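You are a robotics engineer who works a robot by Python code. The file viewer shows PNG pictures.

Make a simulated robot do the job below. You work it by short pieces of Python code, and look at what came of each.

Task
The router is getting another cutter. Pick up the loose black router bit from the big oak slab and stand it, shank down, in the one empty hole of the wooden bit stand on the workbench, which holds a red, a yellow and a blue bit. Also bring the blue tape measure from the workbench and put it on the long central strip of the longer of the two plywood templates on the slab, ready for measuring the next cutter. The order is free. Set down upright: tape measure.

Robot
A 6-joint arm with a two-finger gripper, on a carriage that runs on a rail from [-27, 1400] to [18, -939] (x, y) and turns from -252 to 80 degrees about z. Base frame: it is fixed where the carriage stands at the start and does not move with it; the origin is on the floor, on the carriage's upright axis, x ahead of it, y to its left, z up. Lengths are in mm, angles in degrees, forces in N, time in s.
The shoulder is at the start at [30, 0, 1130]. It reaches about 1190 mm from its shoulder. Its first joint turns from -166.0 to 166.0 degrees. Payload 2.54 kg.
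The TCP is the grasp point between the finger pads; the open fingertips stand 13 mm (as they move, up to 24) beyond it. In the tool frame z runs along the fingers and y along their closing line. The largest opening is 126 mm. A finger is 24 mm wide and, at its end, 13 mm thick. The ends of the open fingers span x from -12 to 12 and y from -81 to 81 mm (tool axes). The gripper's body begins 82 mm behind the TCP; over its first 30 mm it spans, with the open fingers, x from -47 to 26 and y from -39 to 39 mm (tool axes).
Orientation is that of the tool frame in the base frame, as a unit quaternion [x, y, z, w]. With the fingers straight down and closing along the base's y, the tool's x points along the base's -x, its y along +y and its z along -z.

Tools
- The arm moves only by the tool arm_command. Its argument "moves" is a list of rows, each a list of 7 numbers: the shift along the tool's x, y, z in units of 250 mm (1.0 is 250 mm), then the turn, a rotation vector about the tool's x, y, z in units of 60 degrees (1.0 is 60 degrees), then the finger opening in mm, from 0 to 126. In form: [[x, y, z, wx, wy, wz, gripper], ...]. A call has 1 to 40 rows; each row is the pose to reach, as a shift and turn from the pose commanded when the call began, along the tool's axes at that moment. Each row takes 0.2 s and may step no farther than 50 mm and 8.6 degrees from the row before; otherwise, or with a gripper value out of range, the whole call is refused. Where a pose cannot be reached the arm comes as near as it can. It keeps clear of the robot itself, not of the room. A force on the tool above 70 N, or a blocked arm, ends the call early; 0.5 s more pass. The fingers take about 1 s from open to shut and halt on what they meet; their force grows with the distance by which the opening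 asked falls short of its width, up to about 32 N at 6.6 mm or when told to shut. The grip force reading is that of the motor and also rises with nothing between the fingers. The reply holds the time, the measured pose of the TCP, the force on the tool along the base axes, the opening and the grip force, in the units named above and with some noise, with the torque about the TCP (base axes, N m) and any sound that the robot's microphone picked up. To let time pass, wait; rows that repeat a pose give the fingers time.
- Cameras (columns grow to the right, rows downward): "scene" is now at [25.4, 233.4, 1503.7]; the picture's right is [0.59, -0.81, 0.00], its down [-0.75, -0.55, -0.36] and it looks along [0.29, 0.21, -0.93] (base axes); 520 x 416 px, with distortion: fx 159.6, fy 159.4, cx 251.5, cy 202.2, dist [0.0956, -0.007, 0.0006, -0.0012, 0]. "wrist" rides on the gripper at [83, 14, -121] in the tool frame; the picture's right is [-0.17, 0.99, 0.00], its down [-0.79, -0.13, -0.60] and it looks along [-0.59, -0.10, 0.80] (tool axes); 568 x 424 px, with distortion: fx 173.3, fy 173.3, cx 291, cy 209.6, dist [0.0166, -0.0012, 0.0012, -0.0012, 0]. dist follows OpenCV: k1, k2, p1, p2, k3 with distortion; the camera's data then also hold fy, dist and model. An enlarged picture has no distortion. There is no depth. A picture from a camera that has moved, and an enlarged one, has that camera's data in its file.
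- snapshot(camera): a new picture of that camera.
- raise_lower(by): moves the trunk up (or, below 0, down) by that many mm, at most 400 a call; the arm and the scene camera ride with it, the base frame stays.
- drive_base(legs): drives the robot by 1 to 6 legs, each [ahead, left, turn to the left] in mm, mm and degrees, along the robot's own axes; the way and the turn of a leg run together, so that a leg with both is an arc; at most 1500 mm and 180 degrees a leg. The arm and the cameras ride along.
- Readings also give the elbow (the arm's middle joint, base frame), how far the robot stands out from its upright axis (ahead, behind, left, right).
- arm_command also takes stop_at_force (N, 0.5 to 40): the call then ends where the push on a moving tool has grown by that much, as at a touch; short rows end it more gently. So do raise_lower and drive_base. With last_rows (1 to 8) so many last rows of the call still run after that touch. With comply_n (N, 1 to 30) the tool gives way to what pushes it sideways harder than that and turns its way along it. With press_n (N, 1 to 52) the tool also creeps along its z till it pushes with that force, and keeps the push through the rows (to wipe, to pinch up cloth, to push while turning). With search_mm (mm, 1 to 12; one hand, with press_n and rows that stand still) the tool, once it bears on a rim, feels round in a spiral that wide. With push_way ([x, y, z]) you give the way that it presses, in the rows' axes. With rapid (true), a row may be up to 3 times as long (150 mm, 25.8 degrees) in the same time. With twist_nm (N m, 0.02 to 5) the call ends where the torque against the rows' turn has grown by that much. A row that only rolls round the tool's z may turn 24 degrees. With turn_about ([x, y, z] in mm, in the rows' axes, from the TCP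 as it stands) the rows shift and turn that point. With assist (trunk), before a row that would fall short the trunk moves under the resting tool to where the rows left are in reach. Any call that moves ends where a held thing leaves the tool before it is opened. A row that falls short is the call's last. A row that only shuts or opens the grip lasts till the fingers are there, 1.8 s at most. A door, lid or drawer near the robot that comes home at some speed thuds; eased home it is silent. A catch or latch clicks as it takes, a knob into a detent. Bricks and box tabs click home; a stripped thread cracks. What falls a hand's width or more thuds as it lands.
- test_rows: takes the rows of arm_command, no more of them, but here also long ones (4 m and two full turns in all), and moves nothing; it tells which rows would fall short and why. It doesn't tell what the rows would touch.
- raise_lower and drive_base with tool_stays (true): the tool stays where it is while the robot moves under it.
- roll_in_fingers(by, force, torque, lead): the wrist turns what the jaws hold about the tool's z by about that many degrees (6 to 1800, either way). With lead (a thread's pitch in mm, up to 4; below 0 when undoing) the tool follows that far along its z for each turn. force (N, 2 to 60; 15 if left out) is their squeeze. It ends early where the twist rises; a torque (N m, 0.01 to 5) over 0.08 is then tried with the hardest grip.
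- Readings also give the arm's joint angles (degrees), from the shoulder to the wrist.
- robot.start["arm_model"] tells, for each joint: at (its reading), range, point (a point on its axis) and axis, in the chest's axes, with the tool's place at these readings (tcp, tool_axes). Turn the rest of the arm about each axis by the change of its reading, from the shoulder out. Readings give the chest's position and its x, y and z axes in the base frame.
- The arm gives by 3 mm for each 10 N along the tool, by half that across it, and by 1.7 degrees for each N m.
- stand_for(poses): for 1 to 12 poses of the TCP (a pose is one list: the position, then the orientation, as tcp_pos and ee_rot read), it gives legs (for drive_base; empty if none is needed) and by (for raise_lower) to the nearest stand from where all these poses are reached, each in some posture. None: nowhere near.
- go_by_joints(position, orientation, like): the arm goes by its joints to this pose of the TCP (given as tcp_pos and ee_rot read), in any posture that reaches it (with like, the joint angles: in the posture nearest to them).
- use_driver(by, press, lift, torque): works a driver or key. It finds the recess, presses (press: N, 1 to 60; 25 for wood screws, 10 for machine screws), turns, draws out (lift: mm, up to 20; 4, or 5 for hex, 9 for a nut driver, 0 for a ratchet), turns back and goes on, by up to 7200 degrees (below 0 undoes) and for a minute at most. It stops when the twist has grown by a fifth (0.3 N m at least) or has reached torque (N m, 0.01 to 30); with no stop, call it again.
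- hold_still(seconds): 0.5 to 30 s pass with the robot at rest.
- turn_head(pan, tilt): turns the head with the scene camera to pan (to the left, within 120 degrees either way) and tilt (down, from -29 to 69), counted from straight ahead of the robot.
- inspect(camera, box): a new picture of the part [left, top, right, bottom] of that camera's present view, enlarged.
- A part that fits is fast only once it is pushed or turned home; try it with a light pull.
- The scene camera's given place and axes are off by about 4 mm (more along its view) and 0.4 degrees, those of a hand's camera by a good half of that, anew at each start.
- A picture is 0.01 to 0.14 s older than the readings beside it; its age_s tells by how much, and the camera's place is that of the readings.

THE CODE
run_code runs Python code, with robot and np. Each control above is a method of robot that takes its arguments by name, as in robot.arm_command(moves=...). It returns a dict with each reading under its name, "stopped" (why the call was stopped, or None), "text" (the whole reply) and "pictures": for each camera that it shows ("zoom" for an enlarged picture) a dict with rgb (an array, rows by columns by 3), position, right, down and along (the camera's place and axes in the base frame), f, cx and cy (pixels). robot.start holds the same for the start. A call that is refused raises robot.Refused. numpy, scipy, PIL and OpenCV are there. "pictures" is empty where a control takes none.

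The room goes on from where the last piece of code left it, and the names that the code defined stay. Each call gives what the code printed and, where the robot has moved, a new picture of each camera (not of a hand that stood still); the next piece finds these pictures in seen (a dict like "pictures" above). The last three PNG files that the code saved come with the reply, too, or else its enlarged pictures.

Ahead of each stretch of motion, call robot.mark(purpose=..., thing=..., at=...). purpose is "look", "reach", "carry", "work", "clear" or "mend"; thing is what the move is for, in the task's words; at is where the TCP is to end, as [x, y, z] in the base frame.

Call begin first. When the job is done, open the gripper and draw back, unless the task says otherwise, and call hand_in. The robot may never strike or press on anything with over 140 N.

Request:
begin()

```text
The code runs in /workdir/runs/start0.
time_s: 0.0
tcp_pos: [610.4, 281.4, 1175.0]
ee_rot: [0.0, 1.0, 0.0, 0.0]
force: [0.7, 0.1, 0.0]
moment: [-0.04, 0.0, 0.03]
opening: 124.7
gripper_force: 0.1
joint angles: [-25.9, 20.4, 0.0, 109.5, 0.0, 90.0, 25.9]
elbow: [169.6, 65.6, 1549.5]
trunk travel left (down, up): [-350.0, 140.0]
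robot x, y, heading: [1.4, 0.9, -0.2]
stands out: [661.0, 238.0, 1633.0, 1172.0]
chest position: [-0.3, -0.3, 1130.0]
chest axes: [[1.0, 0.0, 0.0], [0.0, 1.0, 0.0], [0.0, 0.0, 1.0]]
head pan, tilt: [36.3, 68.8]
at 0 s; pictures: scene, wrist
```

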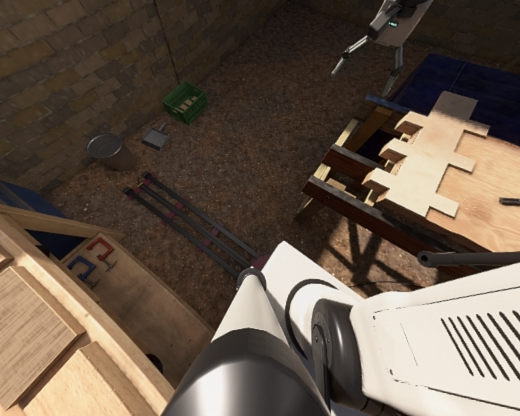

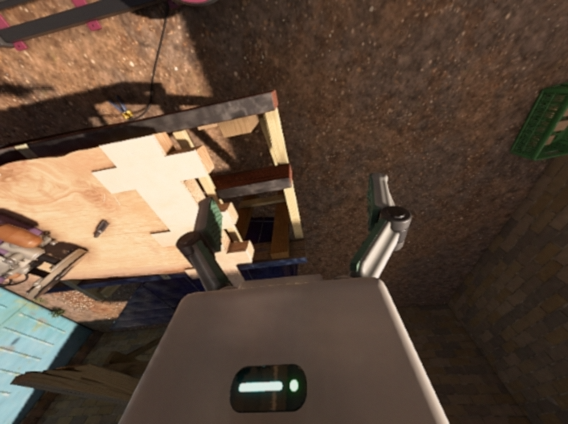

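```python
import pprint
s=robot.start
for k,v in s.items():
    if k=='pictures':
        for c,p in v.items():
            print(c,{kk:(vv if kk!='rgb' else vv.shape) for kk,vv in p.items()})
    else: print(k,':',v)
from PIL import Image
def save(p,name,scale=2):
    im=Image.fromarray(np.asarray(p['rgb']).astype(np.uint8))
    im=im.resize((int(im.width*scale),int(im.height*scale)),Image.LANCZOS); im.save(name)
save(s['pictures']['scene'],'a.png',2.5)
save(s['pictures']['wrist'],'b.png',2.5)
print([m for m in dir(robot) if not m.startswith('_')])
```

```text
stopped : None
text : time_s: 0.0
tcp_pos: [610.4, 281.4, 1175.0]
ee_rot: [0.0, 1.0, 0.0, 0.0]
force: [0.7, 0.1, 0.0]
moment: [-0.04, 0.0, 0.03]
opening: 124.7
gripper_force: 0.1
joint angles: [-25.9, 20.4, 0.0, 109.5, 0.0, 90.0, 25.9]
elbow: [169.6, 65.6, 1549.5]
trunk travel left (down, up): [-350.0, 140.0]
robot x, y, heading: [1.4, 0.9, -0.2]
stands out: [661.0, 238.0, 1633.0, 1172.0]
chest position: [-0.3, -0.3, 1130.0]
chest axes: [[1.0, 0.0, 0.0], [0.0, 1.0, 0.0], [0.0, 0.0, 1.0]]
head pan, tilt: [36.3, 68.8]
time_s : 0.0
tcp_pos : [610.4, 281.4, 1175.0]
ee_rot : [0.0, 1.0, 0.0, 0.0]
force : [0.7, 0.1, 0.0]
moment : [-0.04, 0.0, 0.03]
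opening : 124.7
gripper_force : 0.1
joint angles : [-25.9, 20.4, 0.0, 109.5, 0.0, 90.0, 25.9]
elbow : [169.6, 65.6, 1549.5]
trunk travel left (down, up) : [-350.0, 140.0]
robot x, y, heading : [1.4, 0.9, -0.2]
stands out : [661.0, 238.0, 1633.0, 1172.0]
chest position : [-0.3, -0.3, 1130.0]
chest axes : [[1.0, 0.0, 0.0], [0.0, 1.0, 0.0], [0.0, 0.0, 1.0]]
head pan, tilt : [36.3, 68.8]
scene {'position': array([  25.4,  233.4, 1503.7]), 'right': array([ 0.5926, -0.8055,  0.    ]), 'down': array([-0.7507, -0.5524, -0.3624]), 'along': array([ 0.2919,  0.2147, -0.932 ]), 'f': 159.6, 'cx': 251.5, 'cy': 202.2, 'fy': 159.4, 'dist': array([ 0.0956, -0.007 ,  0.0006, -0.0012,  0.    ]), 'model': 'radial', 'age_s': 0.046, 'rgb': (416, 520, 3)}
wrist {'position': array([ 525.9,  294.1, 1295.9]), 'right': array([1.644e-01, 9.864e-01, 9.000e-04]), 'down': array([ 0.7911, -0.1325,  0.5971]), 'along': array([ 0.5891, -0.0974, -0.8021]), 'f': 173.3, 'cx': 291.0, 'cy': 209.6, 'fy': 173.3, 'dist': array([ 0.0166, -0.0012,  0.0012, -0.0012,  0.    ]), 'model': 'radial', 'age_s': 0.037, 'rgb': (424, 568, 3)}
arm_model : {'at': [-25.89, 20.42, 0.0, 109.46, 0.0, 90.0, 25.89], 'range': [[-164.0, 164.0], [-52.0, 84.0], [0.0, 0.0], [28.0, 167.0], [-164.0, 164.0], [-115.0, 115.0], [-172.0, 172.0]], 'point': [[30.0, 0.0, -178.0], [30.0, 0.0, 0.0], [72.1, 20.4, 125.7], [170.4, 68.1, 419.1], [520.5, 238.1, 281.6], [610.5, 281.8, 281.6], [610.5, 281.8, 216.6]], 'axis': [[0.0, 0.0, -1.0], [0.0, 0.0, 0.0], [0.0, 0.0, 0.0], [0.0, 0.0, 0.0], [0.8996, 0.4367, 0.0], [-0.4367, 0.8996, -0.0001], [0.0001, 0.0, -1.0]], 'slides': [False, False, False, False, False, False, False], 'tcp': [610.5, 281.8, 45.9], 'tool_axes': [[-1.0, 0.0, -0.0001], [0.0, 1.0, 0.0], [0.0001, 0.0, -1.0]]}
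['Refused', 'start']
at 0 s; pictures: a.png, b.png
```

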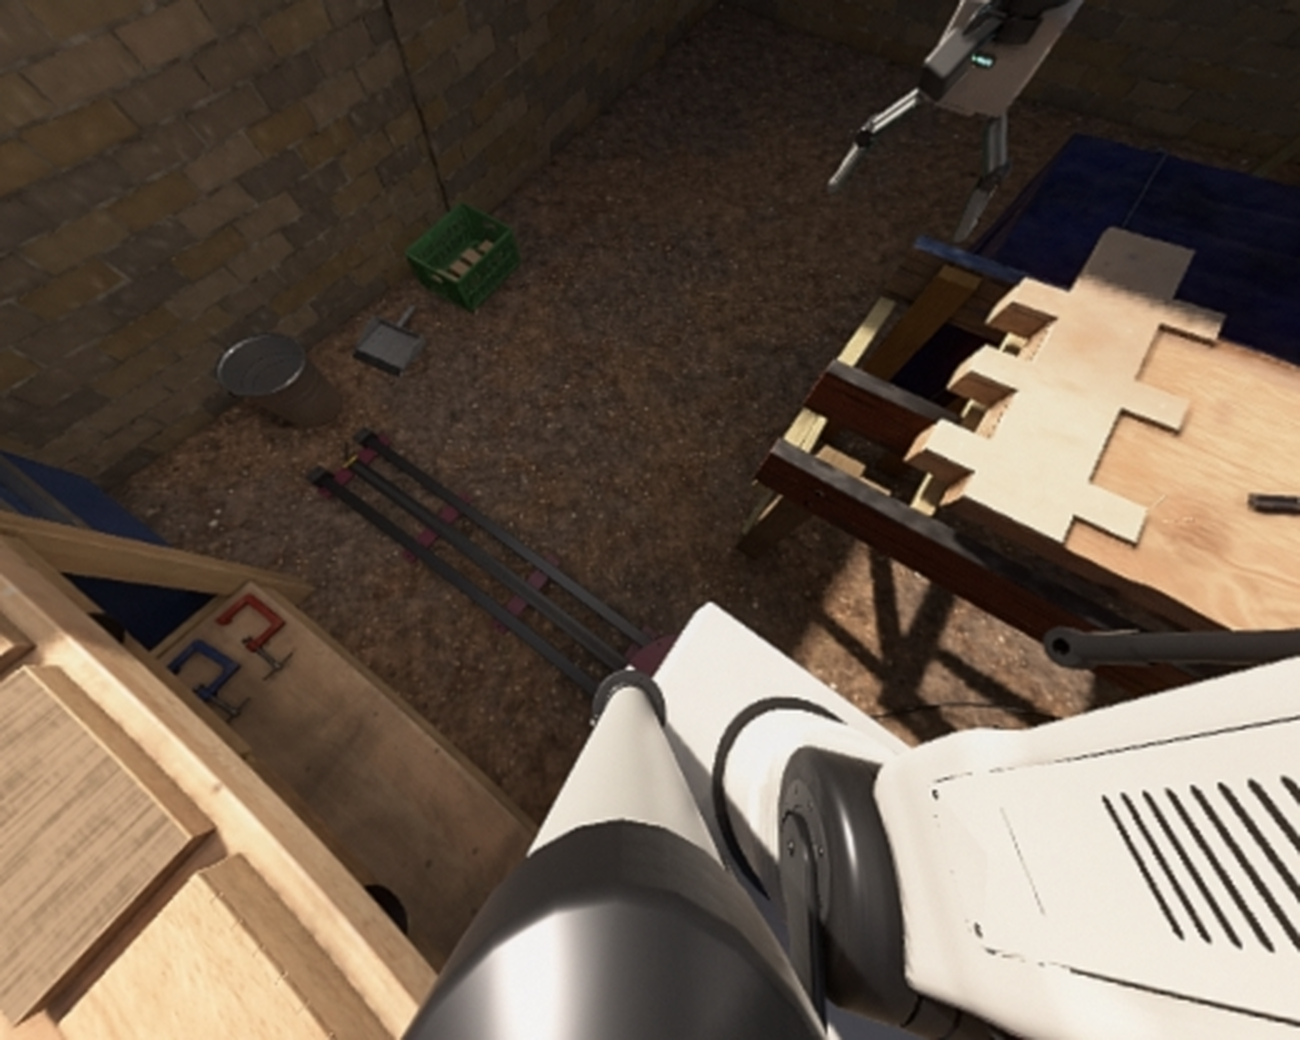

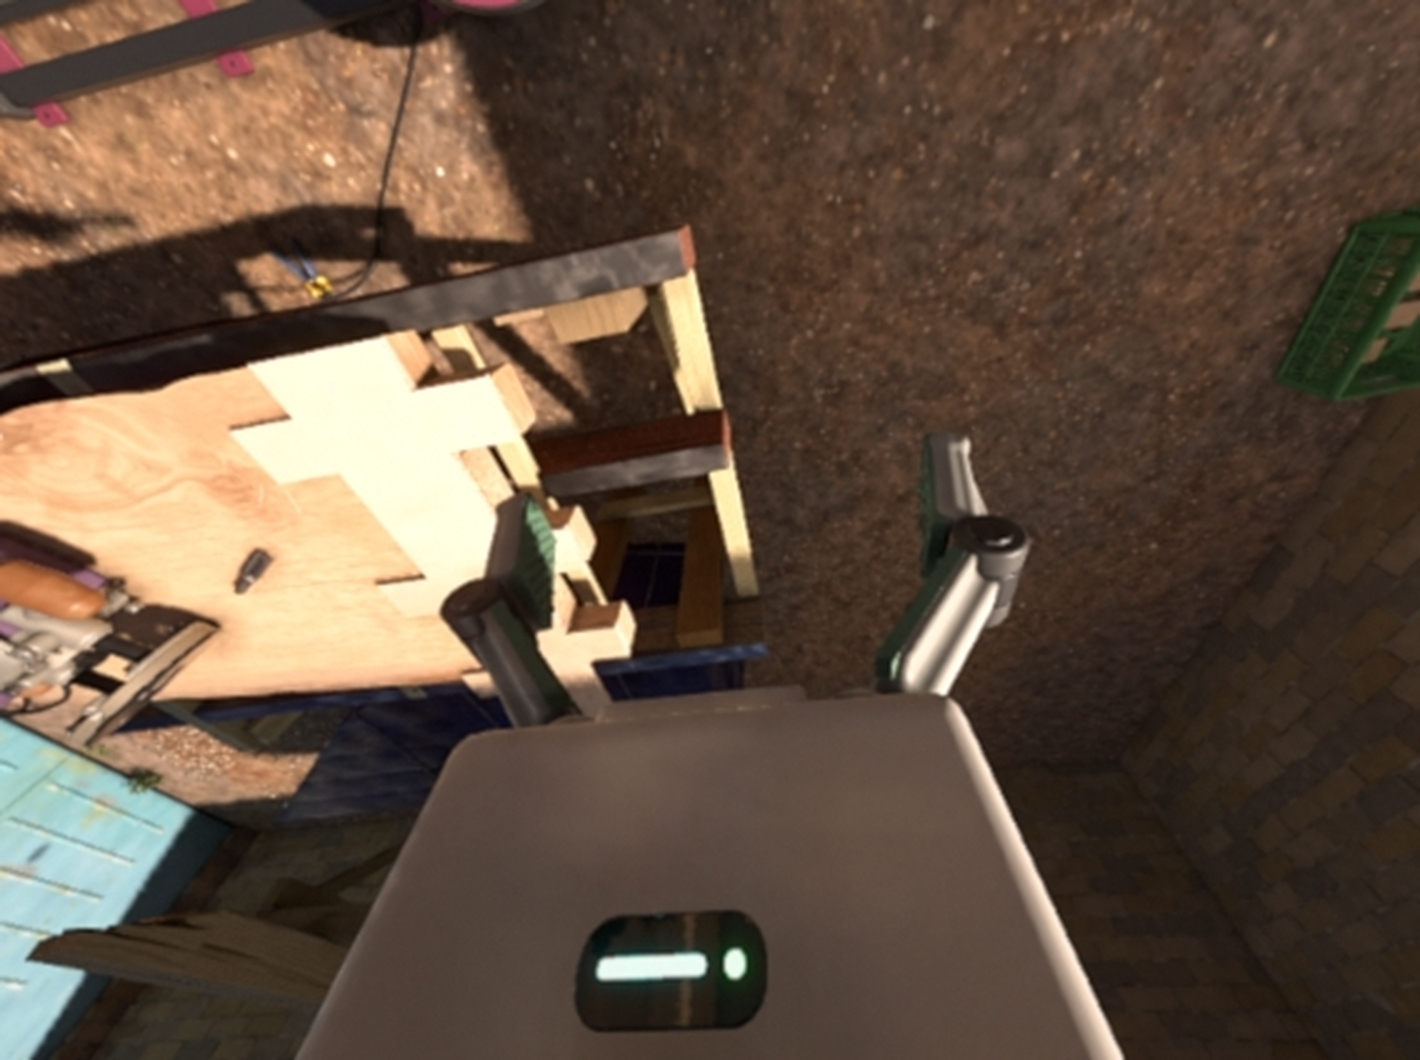

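```python
import cv2
from scipy.spatial.transform import Rotation as Rot
def ray(p,u,v):
    d=p.get('dist',None)
    fx=p['f']; fy=p.get('fy',fx)
    if d is not None and np.any(np.asarray(d)!=0):
        K=np.array([[fx,0,p['cx']],[0,fy,p['cy']],[0,0,1.]])
        xy=cv2.undistortPointsIter(np.array([[[u,v]]],float),K,np.asarray(d,float),None,None,(cv2.TERM_CRITERIA_COUNT|cv2.TERM_CRITERIA_EPS,100,1e-10))[0,0]
    else: xy=np.array([(u-p['cx'])/fx,(v-p['cy'])/fy])
    r=np.array(p['right'])*xy[0]+np.array(p['down'])*xy[1]+np.array(p['along'])
    return np.array(p['position'],float), r/np.linalg.norm(r)
def onz(p,u,v,z):
    o,r=ray(p,u,v); return o+r*(z-o[2])/r[2]
def tri(*obs):
    A=np.zeros((3,3)); b=np.zeros(3); rs=[]
    for p,u,v in obs:
        o,r=ray(p,u,v); M=np.eye(3)-np.outer(r,r); A+=M; b+=M@o; rs.append((o,M))
    x=np.linalg.solve(A,b)
    return x,[round(float(np.linalg.norm(M@(x-o))),1) for o,M in rs]
def proj(p,X):
    X=np.atleast_2d(np.array(X,float))-p['position']
    c=np.stack([X@p['right'],X@p['down'],X@p['along']],1)
    d=p.get('dist',None); d=np.zeros(5) if d is None else np.asarray(d,float)
    K=np.array([[p['f'],0,p['cx']],[0,p.get('fy',p['f']),p['cy']],[0,0,1.]])
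    return cv2.projectPoints(c,np.zeros(3),np.zeros(3),K,d)[0].reshape(-1,2)
np.set_printoptions(precision=1,suppress=True)
S0=s['pictures']['scene'];W0=s['pictures']['wrist']
z1=robot.inspect(camera='wrist',box=[60,190,150,260])['pictures']['zoom']
z2=robot.inspect(camera='scene',box=[440,170,520,234])['pictures']['zoom']
print({k:(v if k!='rgb' else v.shape) for k,v in z1.items()})
print(tri((S0,510,201),(W0,101,228)))
print(tri((S0,1145/2.5,510/2.5),(W0,231/2.5,430/2.5)))
print(tri((S0,1139/2.5,540/2.5),(W0,231/2.5,430/2.5)))
save(z1,'a.png',1.5);save(z2,'b.png',1.5)
```

```text
{'position': array([ 525.9,  294.1, 1295.9]), 'right': array([0.2, 1. , 0. ]), 'down': array([ 0.8, -0.1,  0.6]), 'along': array([ 0.6, -0.1, -0.8]), 'f': 1057.3, 'cx': 1392.8, 'cy': 118.8, 'age_s': 0.037, 'rgb': (421, 568, 3)}
(array([ 823.1, -410.1,  847.9]), [1.2, 1.2])
(array([ 631.1, -215. ,  907.9]), [13.0, 13.0])
(array([ 641.1, -272.9,  852.6]), [5.3, 5.3])
at 0 s; pictures: a.png, b.png
```

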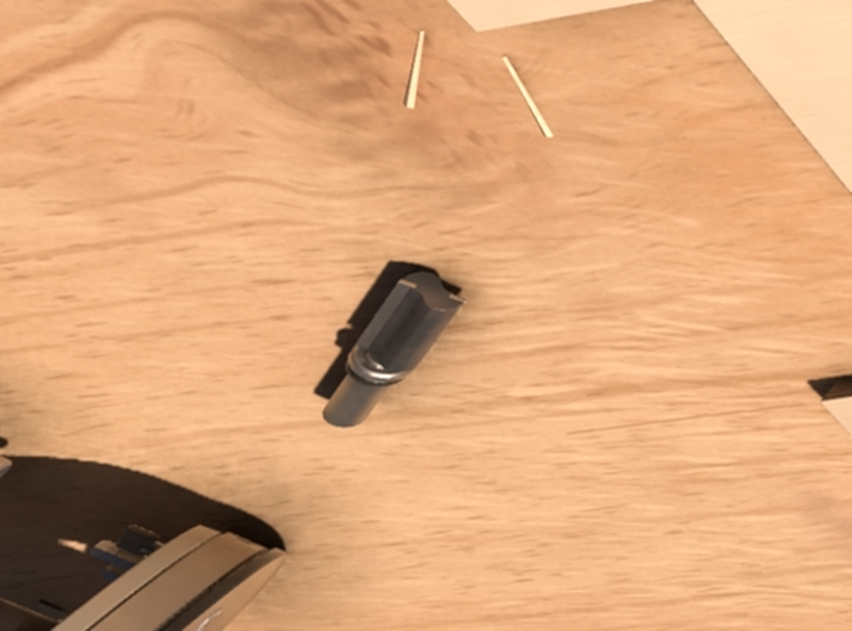

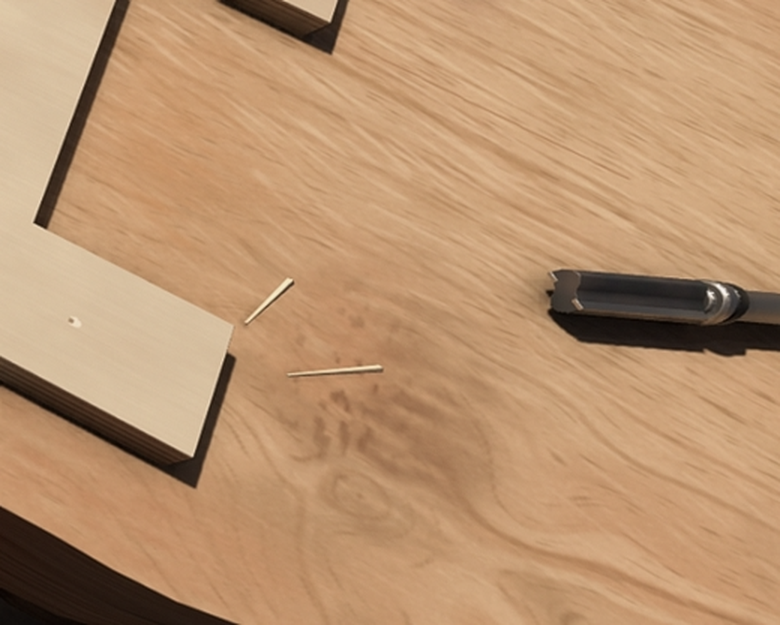

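```python
Z_w0=z1;Z_s0=z2
robot.mark(purpose='look',thing='oak slab and plywood templates',at=[610,281,1175])
r=robot.turn_head(pan=-35,tilt=35)
print(r['text'])
S1=r['pictures']['scene'] if r['pictures'] else robot.snapshot(camera='scene')['pictures']['scene']
print({k:(v if k!='rgb' else v.shape) for k,v in S1.items()})
save(S1,'a.png',2.5)
```

```text
time_s: 1.8
tcp_pos: [610.4, 281.4, 1175.0]
ee_rot: [0.0, 1.0, 0.0, 0.0]
force: [0.5, -0.4, 0.5]
moment: [0.02, 0.02, 0.0]
opening: 124.3
gripper_force: 0.1
joint angles: [-25.9, 20.4, 0.0, 109.5, 0.0, 90.0, 25.9]
elbow: [169.6, 65.6, 1549.5]
trunk travel left (down, up): [-350.0, 140.0]
robot x, y, heading: [1.4, 0.9, -0.2]
stands out: [661.0, 238.0, 1633.0, 1172.0]
chest position: [-0.3, -0.3, 1130.0]
chest axes: [[1.0, 0.0, 0.0], [0.0, 1.0, 0.0], [0.0, 0.0, 1.0]]
head pan, tilt: [-35.0, 35.0]
{'position': array([  53. ,  148.8, 1547.9]), 'right': array([-0.6, -0.8,  0. ]), 'down': array([-0.5,  0.3, -0.8]), 'along': array([ 0.7, -0.5, -0.6]), 'f': 159.6, 'cx': 251.5, 'cy': 202.2, 'fy': 159.4, 'dist': array([ 0.1, -0. ,  0. , -0. ,  0. ]), 'model': 'radial', 'age_s': 0.047, 'rgb': (416, 520, 3)}
at 2 s; pictures: scene, wrist, a.png
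```

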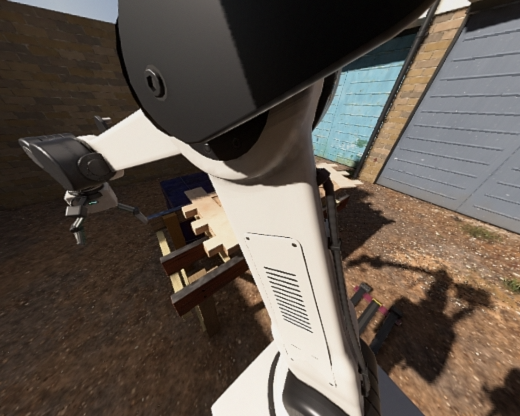

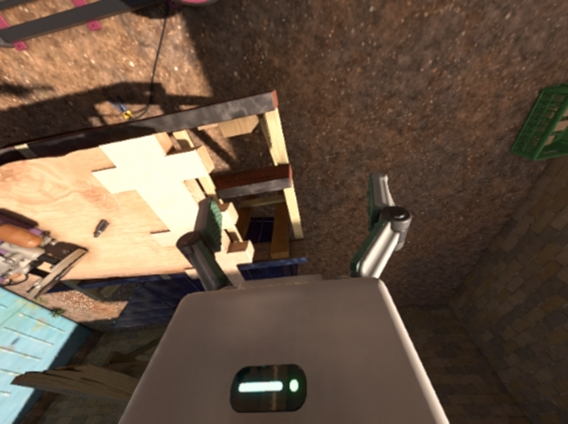

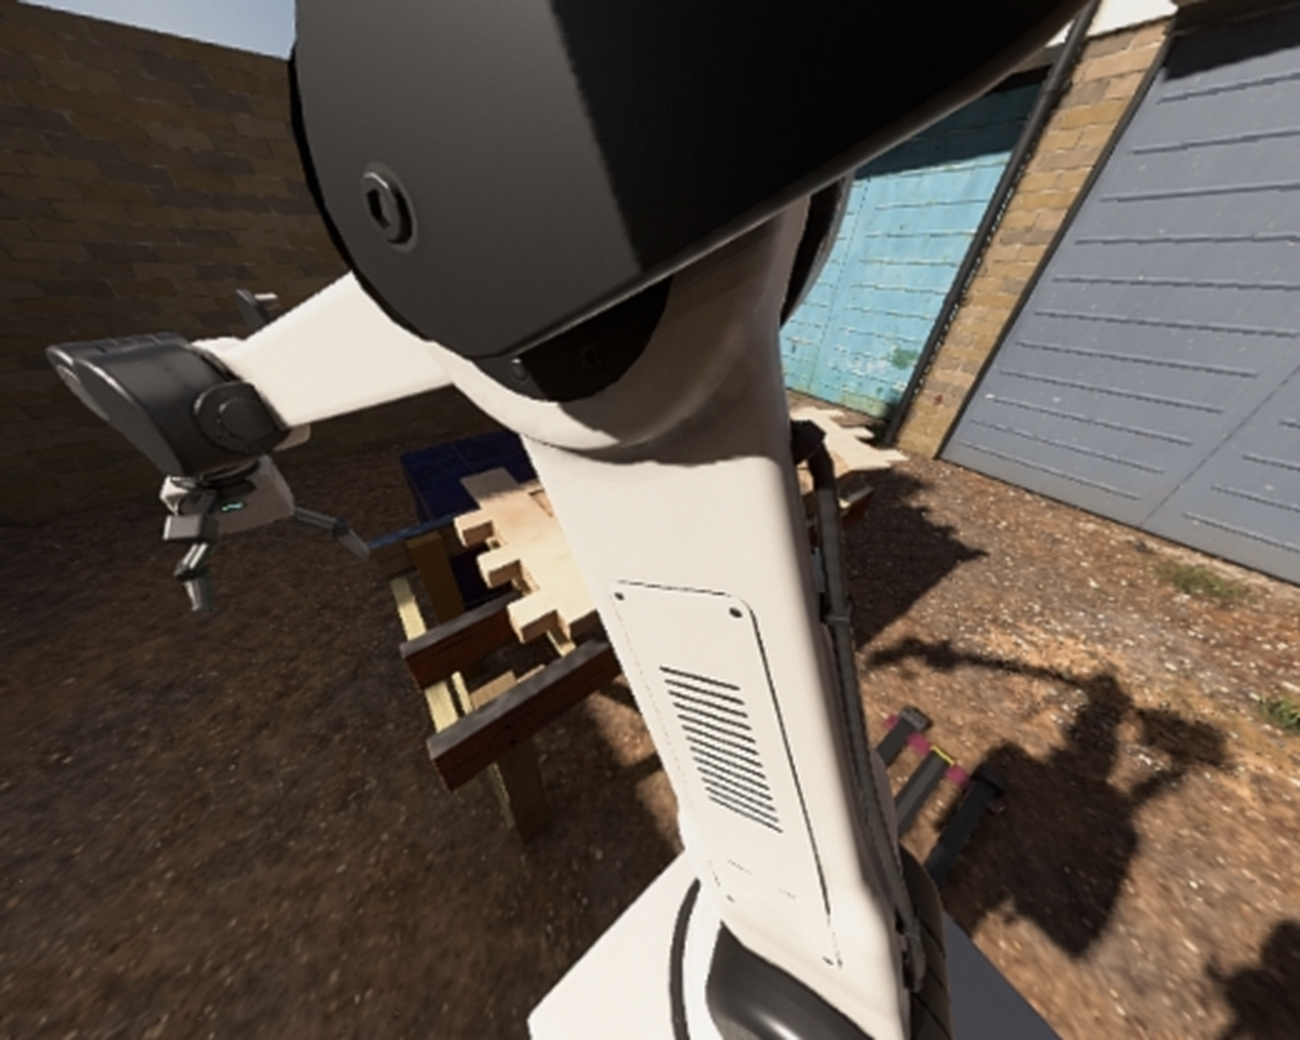

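```python
np.set_printoptions(precision=3,suppress=True)
Z_s1=robot.inspect(camera='scene',box=[300,140,380,204])['pictures']['zoom']
save(Z_s1,'b.png',1.5)
robot.mark(purpose='look',thing='workbench with bit stand and tape measure',at=[610,281,1175])
r=robot.turn_head(pan=120,tilt=40)
S2=r['pictures']['scene'] if r['pictures'] else robot.snapshot(camera='scene')['pictures']['scene']
print({k:(v if k!='rgb' else v.shape) for k,v in S2.items()})
save(S2,'a.png',2.5)
```

```text
{'position': array([ -62.8,  274.4, 1540.1]), 'right': array([0.867, 0.498, 0.   ]), 'down': array([ 0.321, -0.558, -0.765]), 'along': array([-0.381,  0.663, -0.644]), 'f': 159.6, 'cx': 251.5, 'cy': 202.2, 'fy': 159.4, 'dist': array([ 0.096, -0.007,  0.001, -0.001,  0.   ]), 'model': 'radial', 'age_s': 0.052, 'rgb': (416, 520, 3)}
at 5 s; pictures: scene, wrist, b.png, a.png
```

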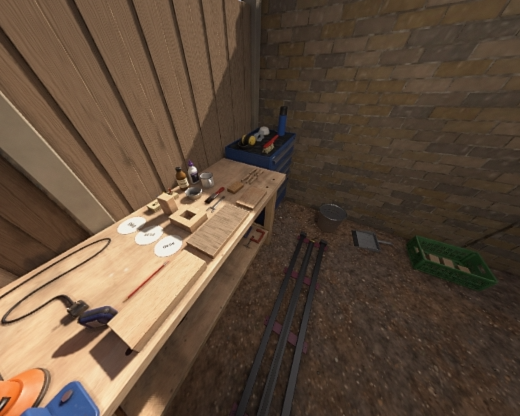

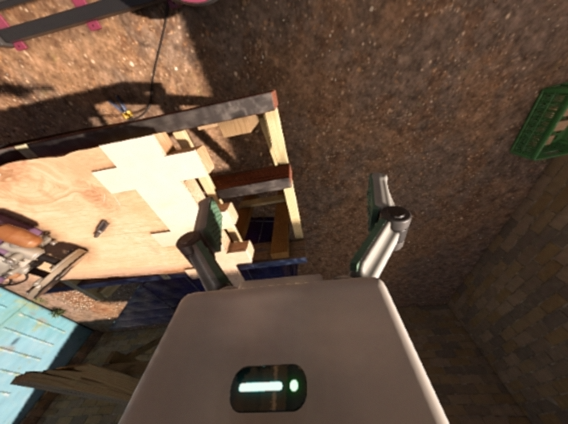

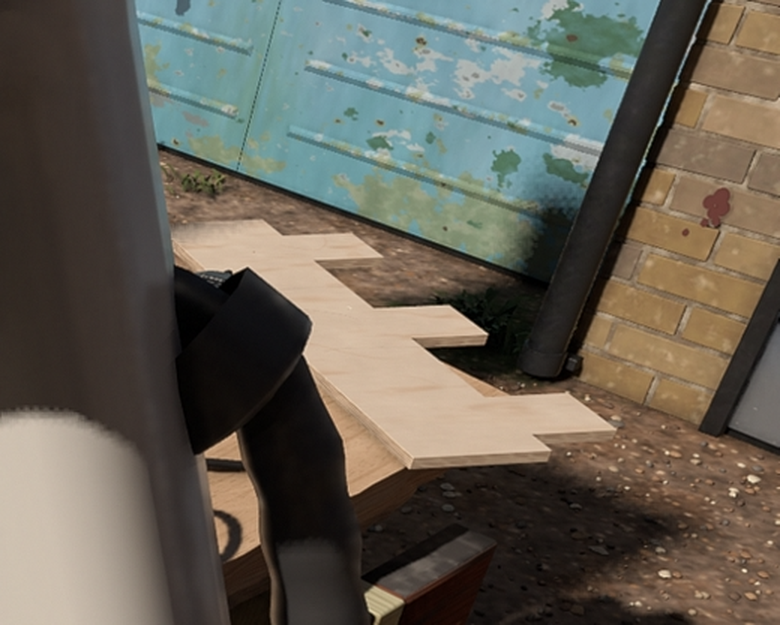

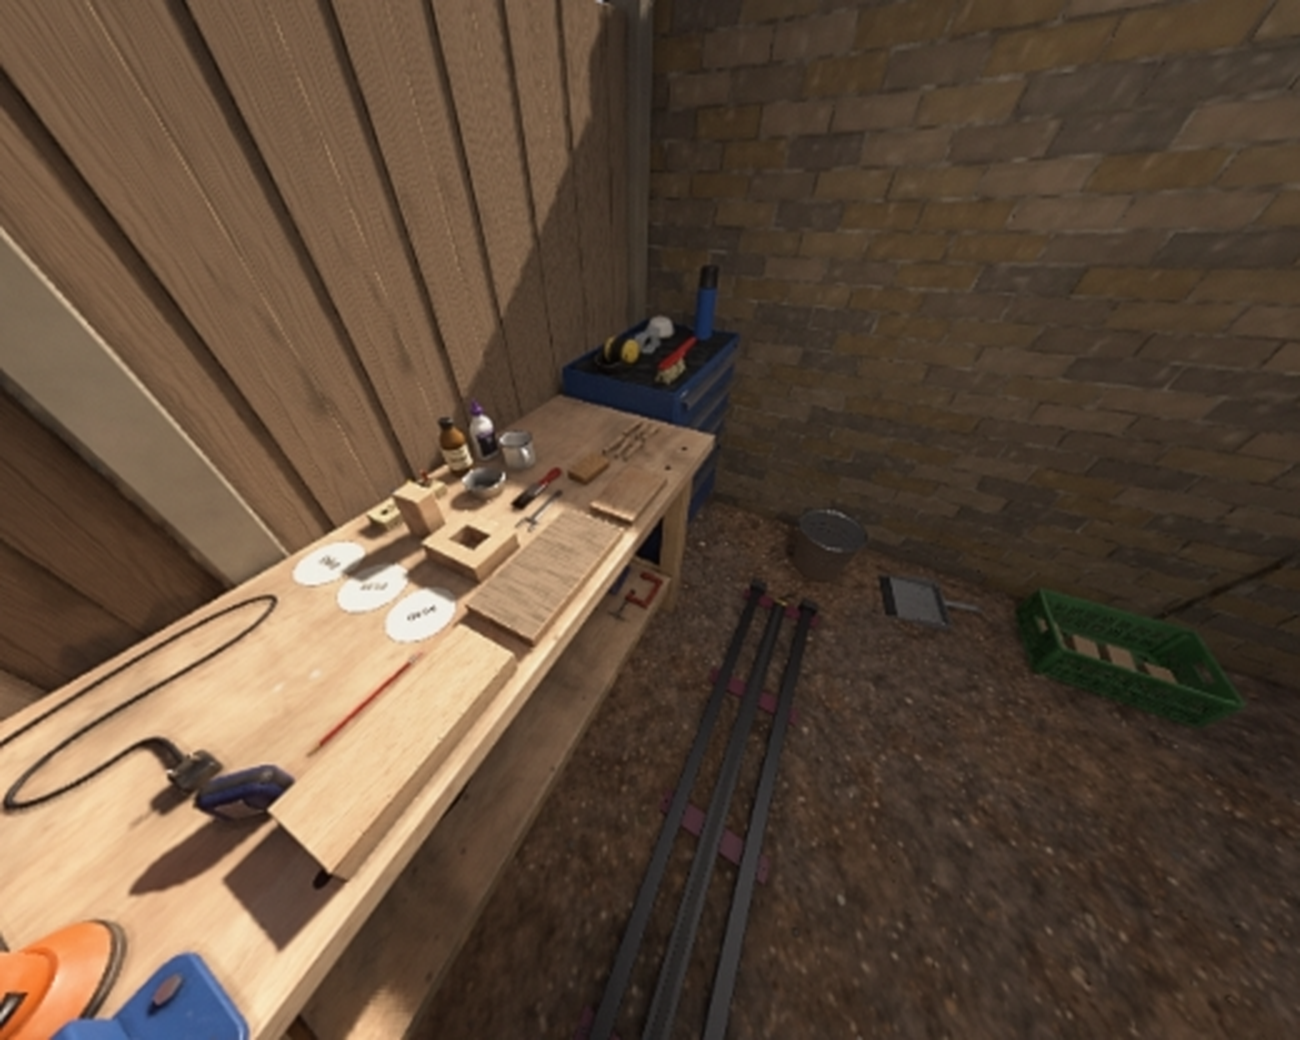

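```python
Za=robot.inspect(camera='scene',box=[135,160,215,224])['pictures']['zoom']
Zb=robot.inspect(camera='scene',box=[55,280,140,348])['pictures']['zoom']
Zc=robot.inspect(camera='scene',box=[110,140,290,284])['pictures']['zoom']
save(Za,'a.png',2);save(Zb,'b.png',2);save(Zc,'c.png',2)
```

```text
at 5 s; pictures: a.png, b.png, c.png
```

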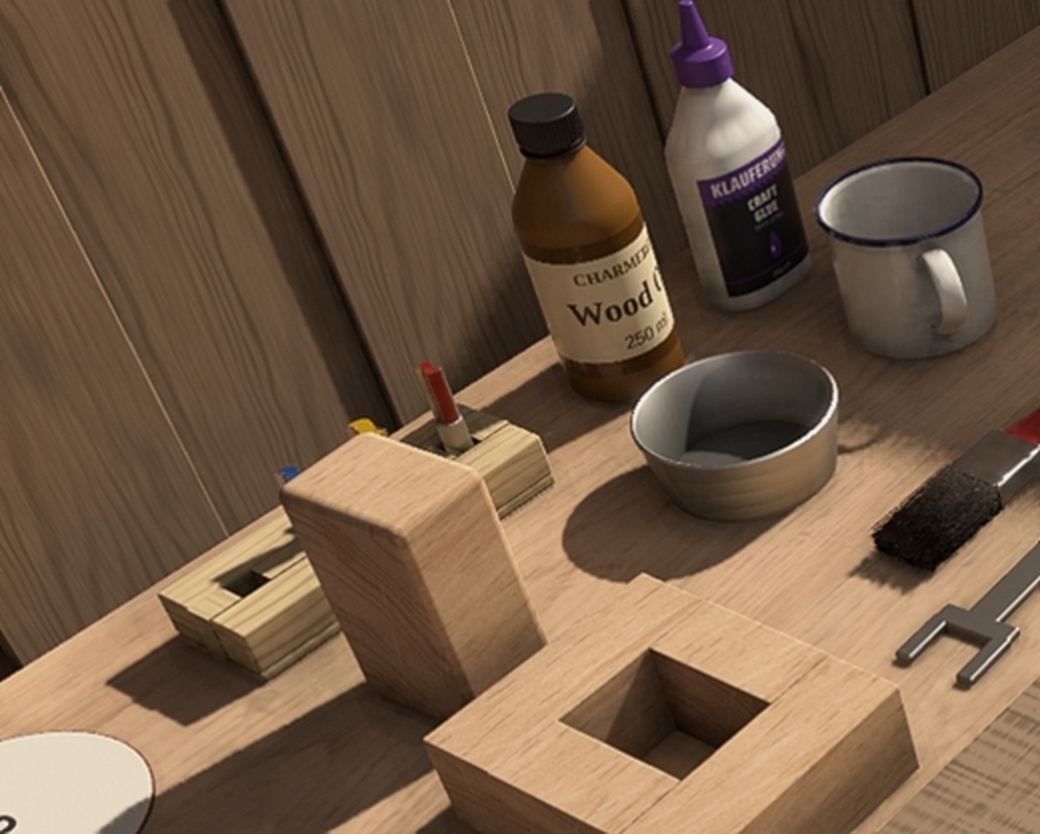

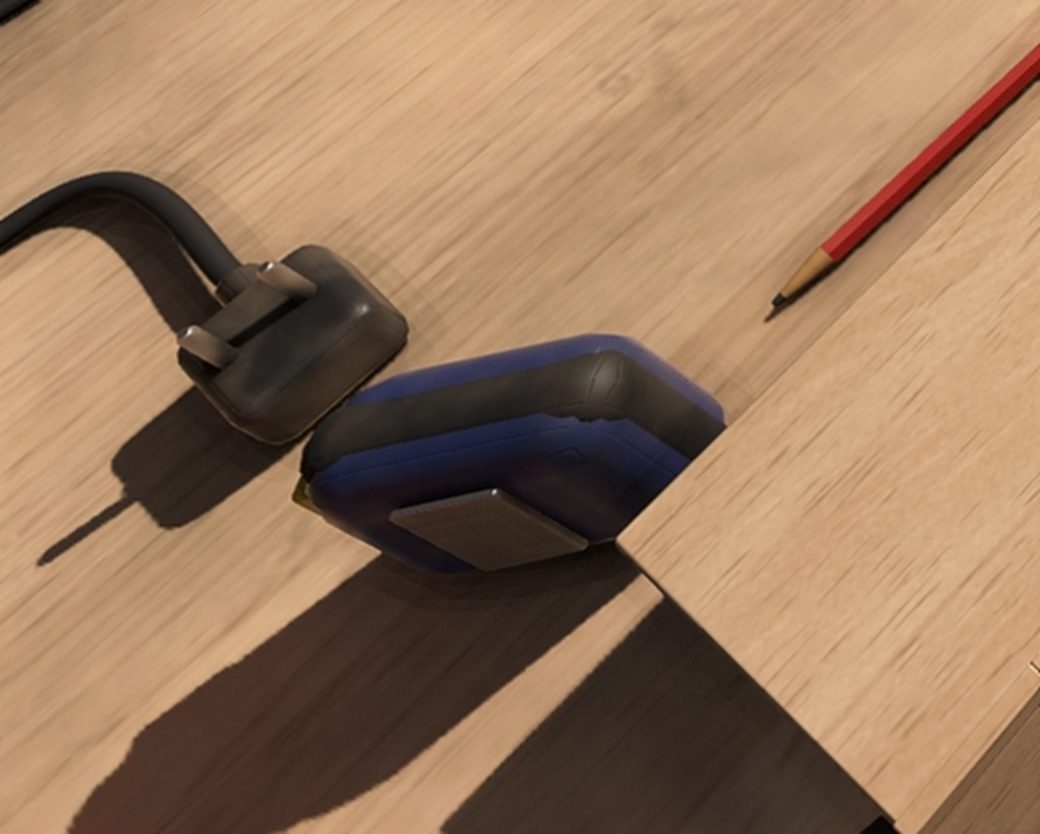

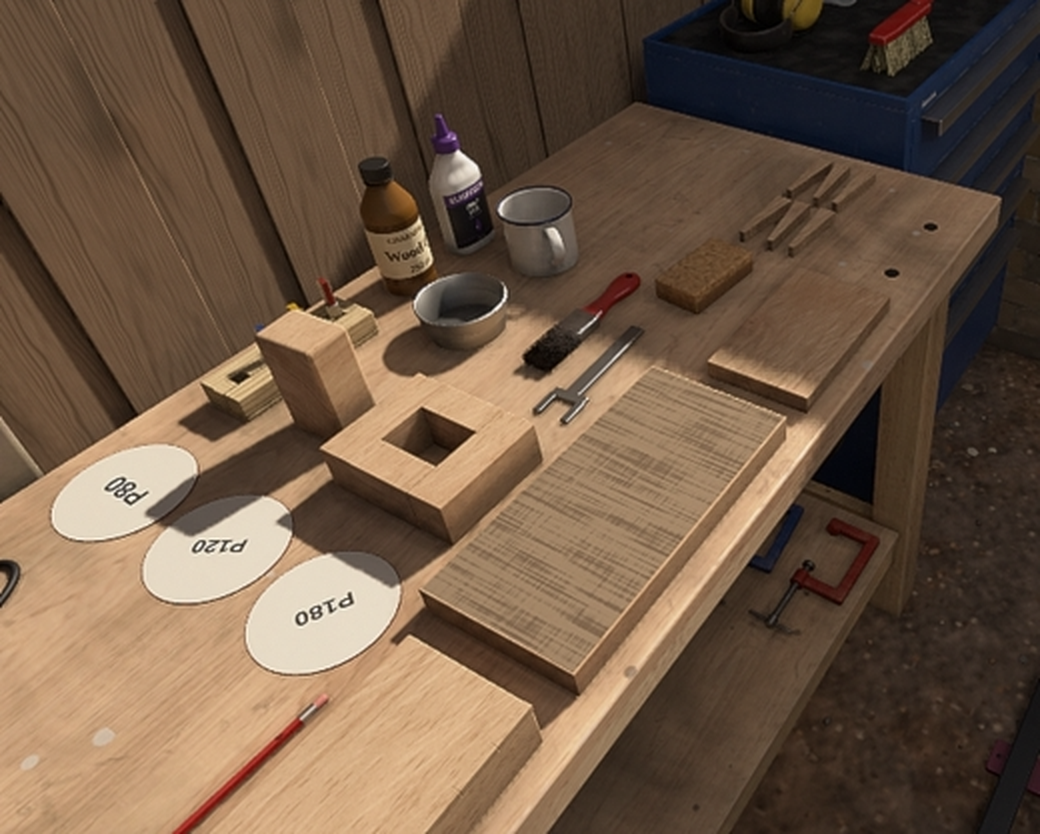

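```python
np.set_printoptions(precision=1,suppress=True)
print(tri((S0,193/2.5,838/2.5),(Zc,577/2,672/2)))
print(tri((S0,22/2.5,668/2.5),(Zc,785/2,417/2)))
print(tri((S0,200/2.5,873/2.5),(Zc,530/2,703/2)))
print(tri((S0,213/2.5,832/2.5),(Zc,578/2,693/2)))
for z in (850,880,900,920):
    print(z,'hole',onz(Za,245/2,583/2,z+30),'tape',onz(Zb,470/2,400/2,z+70),'corner',onz(Zc,1000/2,197/2,z),onz(Zc,638/2,102/2,z), 'edge',onz(S2,250/2.5,1030/2.5,z))
print(robot.start['arm_model'])
```

```text
(array([-449.5,  566.5,  820.9]), [0.3, 0.3])
(array([-449.9,  916. ,  832.7]), [0.3, 0.3])
(array([-463.8,  526.1,  821. ]), [1.2, 1.2])
(array([-440.7,  556.2,  811.2]), [0.5, 0.5])
850 hole [-958.2  635.8  880. ] tape [-588.6  203.4  920. ] corner [-406.6 1447.3  850. ] [-1047.7  1440.9   850. ] edge [-394.1  103.5  850. ]
880 hole [-917.5  619.4  910. ] tape [-563.2  206.8  950. ] corner [-391.6 1396.3  880. ] [-1004.9  1390.2   880. ] edge [-379.7  110.9  880. ]
900 hole [-890.4  608.4  930. ] tape [-546.2  209.1  970. ] corner [-381.7 1362.3  900. ] [-976.3 1356.4  900. ] edge [-370.1  115.9  900. ]
920 hole [-863.2  597.5  950. ] tape [-529.2  211.4  990. ] corner [-371.7 1328.4  920. ] [-947.8 1322.6  920. ] edge [-360.5  120.8  920. ]
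{'at': [-25.89, 20.42, 0.0, 109.46, 0.0, 90.0, 25.89], 'range': [[-164.0, 164.0], [-52.0, 84.0], [0.0, 0.0], [28.0, 167.0], [-164.0, 164.0], [-115.0, 115.0], [-172.0, 172.0]], 'point': [[30.0, 0.0, -178.0], [30.0, 0.0, 0.0], [72.1, 20.4, 125.7], [170.4, 68.1, 419.1], [520.5, 238.1, 281.6], [610.5, 281.8, 281.6], [610.5, 281.8, 216.6]], 'axis': [[0.0, 0.0, -1.0], [0.0, 0.0, 0.0], [0.0, 0.0, 0.0], [0.0, 0.0, 0.0], [0.8996, 0.4367, 0.0], [-0.4367, 0.8996, -0.0001], [0.0001, 0.0, -1.0]], 'slides': [False, False, False, False, False, False, False], 'tcp': [610.5, 281.8, 45.9], 'tool_axes': [[-1.0, 0.0, -0.0001], [0.0, 1.0, 0.0], [0.0001, 0.0, -1.0]]}
at 5 s; pictures: none, as the robot has not moved
```

```python
zt=856
for n,(u,v) in dict(nearA=(1062,540),nearB=(960,497),farA=(1195,250),farB=(1112,228),t1=(1139,541),t2=(1147,508),t3=(1090,482)).items():
    print('T1',n,onz(S0,u/2.5,v/2.5,zt))
for n,(u,v) in dict(nearA=(410,457),nearB=(548,450),farA=(262,220),farB=(172,230)).items():
    print('T2',n,onz(Z_s1,u/1.5,v/1.5,zt))
# template corner, splinters and bit
print('corner',tri((Z_s0,233/1.5,325/1.5),(Z_w0,478/1.5,31/1.5)))
print('spl1a',tri((Z_s0,289/1.5,375/1.5),(Z_w0,422/1.5,32/1.5)))
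print('spl1b',tri((Z_s0,382/1.5,368/1.5),(Z_w0,410/1.5,107/1.5)))
print('spl2a',tri((Z_s0,246/1.5,323/1.5),(Z_w0,505/1.5,57/1.5)))
print('spl2b',tri((Z_s0,291/1.5,280/1.5),(Z_w0,550/1.5,136/1.5)))
print('bit face',tri((Z_s0,565/1.5,292/1.5),(Z_w0,431/1.5,292/1.5)))
print('bearing',tri((Z_s0,722/1.5,303/1.5),(Z_w0,376/1.5,364/1.5)))
Zw=robot.inspect(camera='wrist',box=[0,120,200,310])['pictures']['zoom']
save(Zw,'a.png',2.5)
Zw2=robot.inspect(camera='wrist',box=[85,213,117,243])['pictures']['zoom']
save(Zw2,'b.png',2)
print(Zw2['f'],Zw2['rgb'].shape,Zw['rgb'].shape)
```

```text
T1 nearA [ 581.8 -194.5  856. ]
T1 nearB [567.8 -52.8 856. ]
T1 farA [1308.4 -186.7  856. ]
T1 farB [1300.8  -50.6  856. ]
T1 t1 [ 641.9 -276.6  856. ]
T1 t2 [ 705.  -271.6  856. ]
T1 t3 [ 706.1 -196.9  856. ]
T2 nearA [  616.1 -1175.2   856. ]
T2 nearB [  553.1 -1286.9   856. ]
T2 farA [ 1028.8 -1557.7   856. ]
T2 farB [ 1069.4 -1446.1   856. ]
corner (array([ 708.7, -274.4,  849.8]), [2.4, 2.4])
spl1a (array([ 710.3, -306.6,  839.3]), [2.4, 2.4])
spl1b (array([ 737.7, -337.9,  837.3]), [2.8, 2.8])
spl2a (array([ 723.7, -286.6,  839.4]), [2.5, 2.5])
spl2b (array([ 756.5, -297.9,  837.9]), [2.7, 2.7])
bit face (array([ 808.8, -383.9,  846. ]), [2.6, 2.6])
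bearing (array([ 838.3, -434.1,  847.2]), [3.9, 3.9])
2469.0 (421, 568, 3) (421, 568, 3)
at 5 s; pictures: a.png, b.png
```

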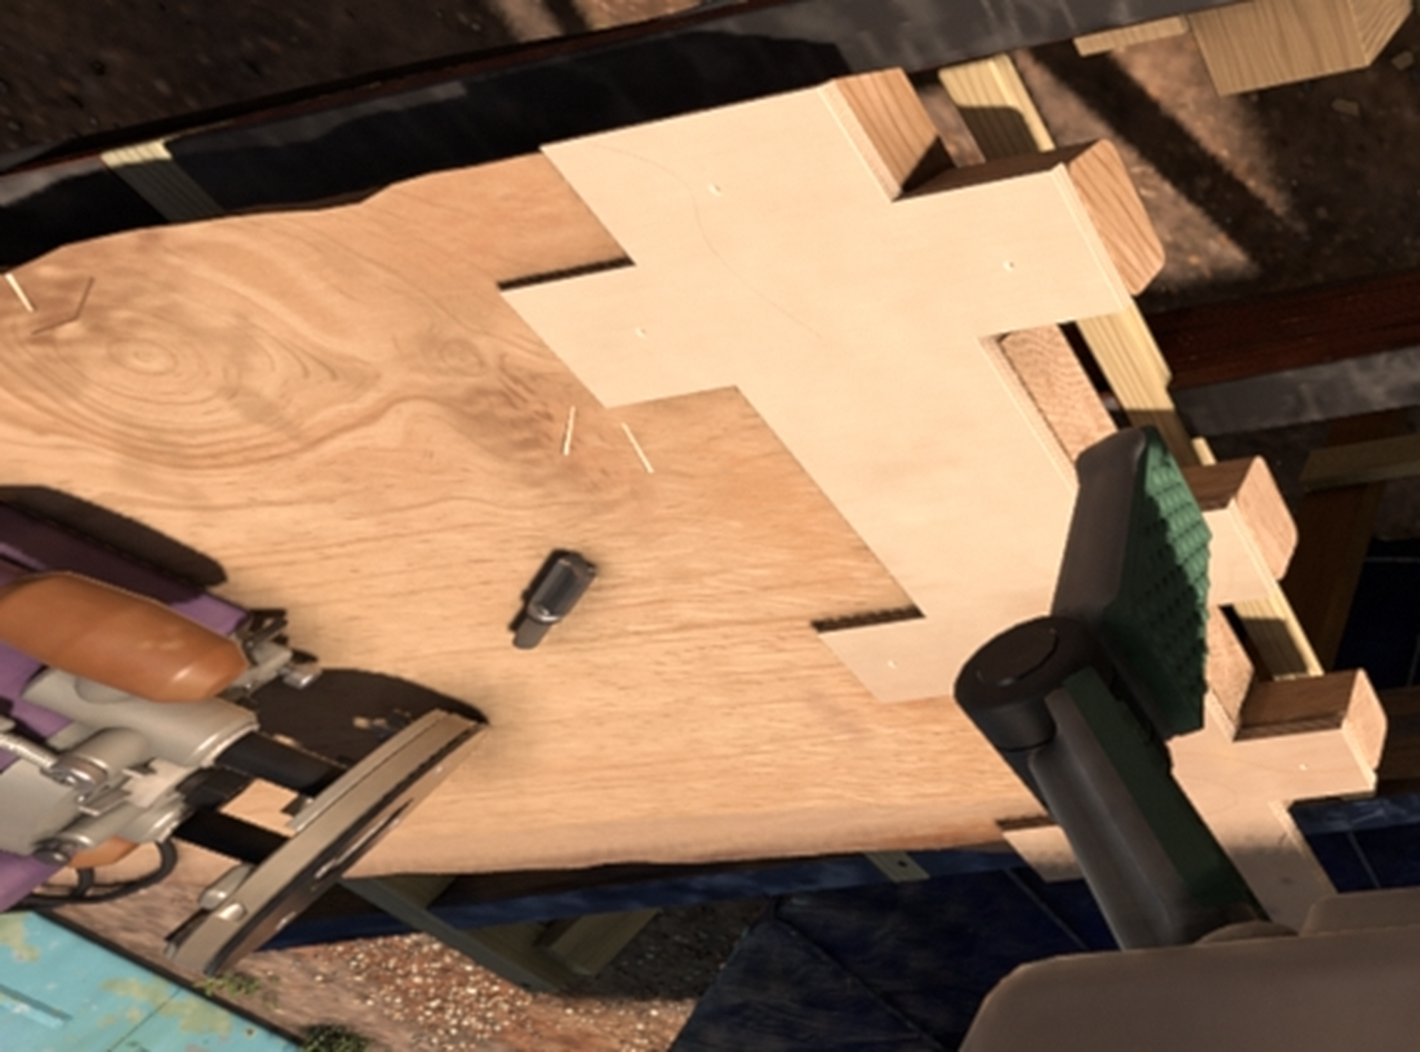

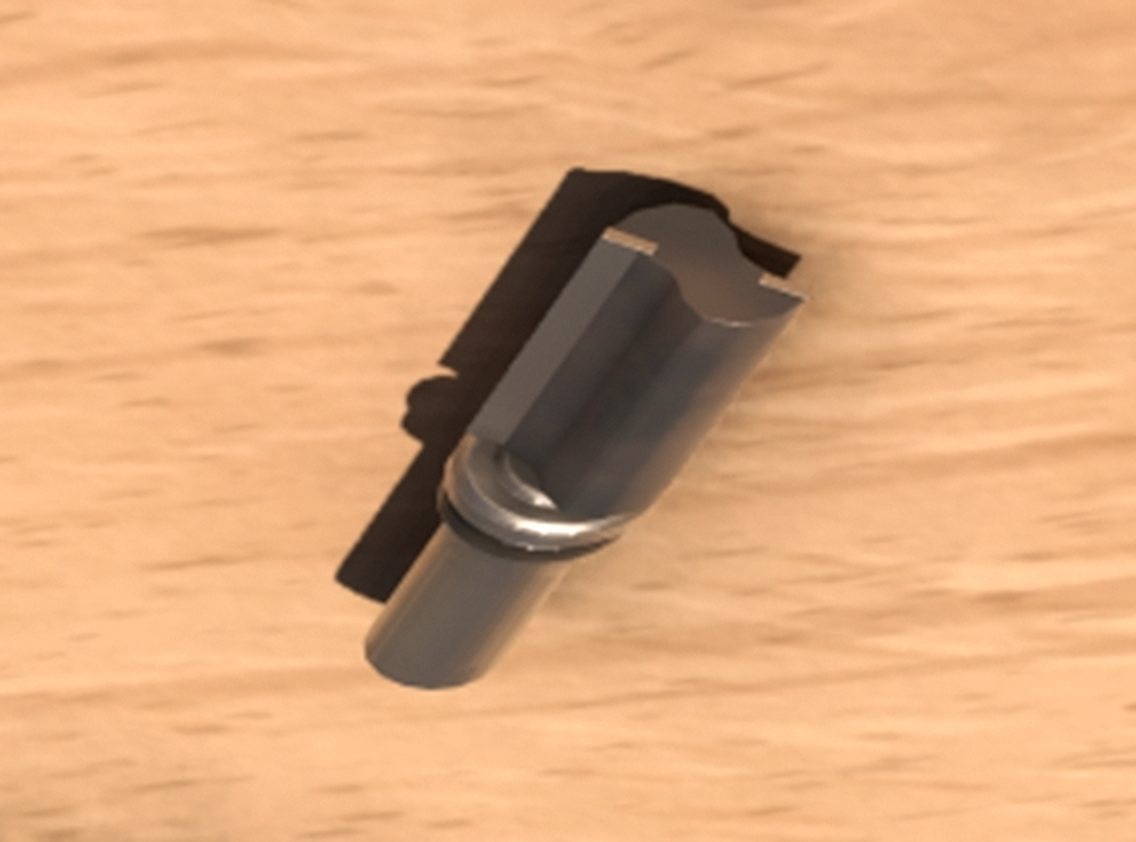

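```python
for z in (846,848):
    f=onz(Zw2,705/2,266/2,z); e=onz(Zw2,428/2,648/2,z); b=onz(Zw2,535/2,490/2,z)
    print(z,f,b,e,np.linalg.norm(e-f),np.linalg.norm(b-f),np.degrees(np.arctan2(*(e-f)[1::-1])))
    d=np.linalg.norm(f-Zw2['position'])
    def ang(p,a,b): return np.arccos(ray(p,*a)[1]@ray(p,*b)[1])
    print('dia',ang(Zw2,(603/2,235/2),(806/2,298/2))*d,'shank',ang(Zw2,(366/2,640/2),(490/2,668/2))*np.linalg.norm(e-Zw2['position']))
print('router plate',onz(Zw,487/2.5,722/2.5,838),onz(Zw,440/2.5,710/2.5,838),'handle',onz(Zw,245/2.5,665/2.5,960),onz(Zw,315/2.5,680/2.5,860))
for n,(u,v) in dict(a=(541,147),b=(822,86),c=(499,290),d=(608,407),e=(737,386),f=(925,617),g=(815,632),h=(893,200),i=(980,337)).items():
    print(n,onz(Zw,u/2.5,v/2.5,850))
```

```text
846 [ 806.2 -378.8  846. ] [ 835.1 -428.1  846. ] [ 857.  -463.6  846. ] 98.85000852898128 57.173442355720034 -59.047558341539634
dia 18.796354295969493 shank 11.634923912780588
848 [ 804.9 -375.8  848. ] [ 833.7 -424.9  848. ] [ 855.5 -460.2  848. ] 98.41047981164482 56.919225182061915 -59.047558341539606
dia 18.712777798432946 shank 11.583190147050129
router plate [ 928.  -567.1  838. ] [ 911.5 -588.9  838. ] handle [ 764.1 -419.9  960. ] [ 854.3 -601.4  860. ]
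a [ 580.6 -195.1  850. ]
b [577.7 -53.8 850. ]
c [ 638.1 -271.1  850. ]
d [ 706.6 -269.3  850. ]
e [ 706.4 -192.5  850. ]
f [ 876.1 -190.   850. ]
g [ 876.5 -266.5  850. ]
h [628.9 -53.  850. ]
i [701. -51. 850.]
at 5 s; pictures: none, as the robot has not moved
```

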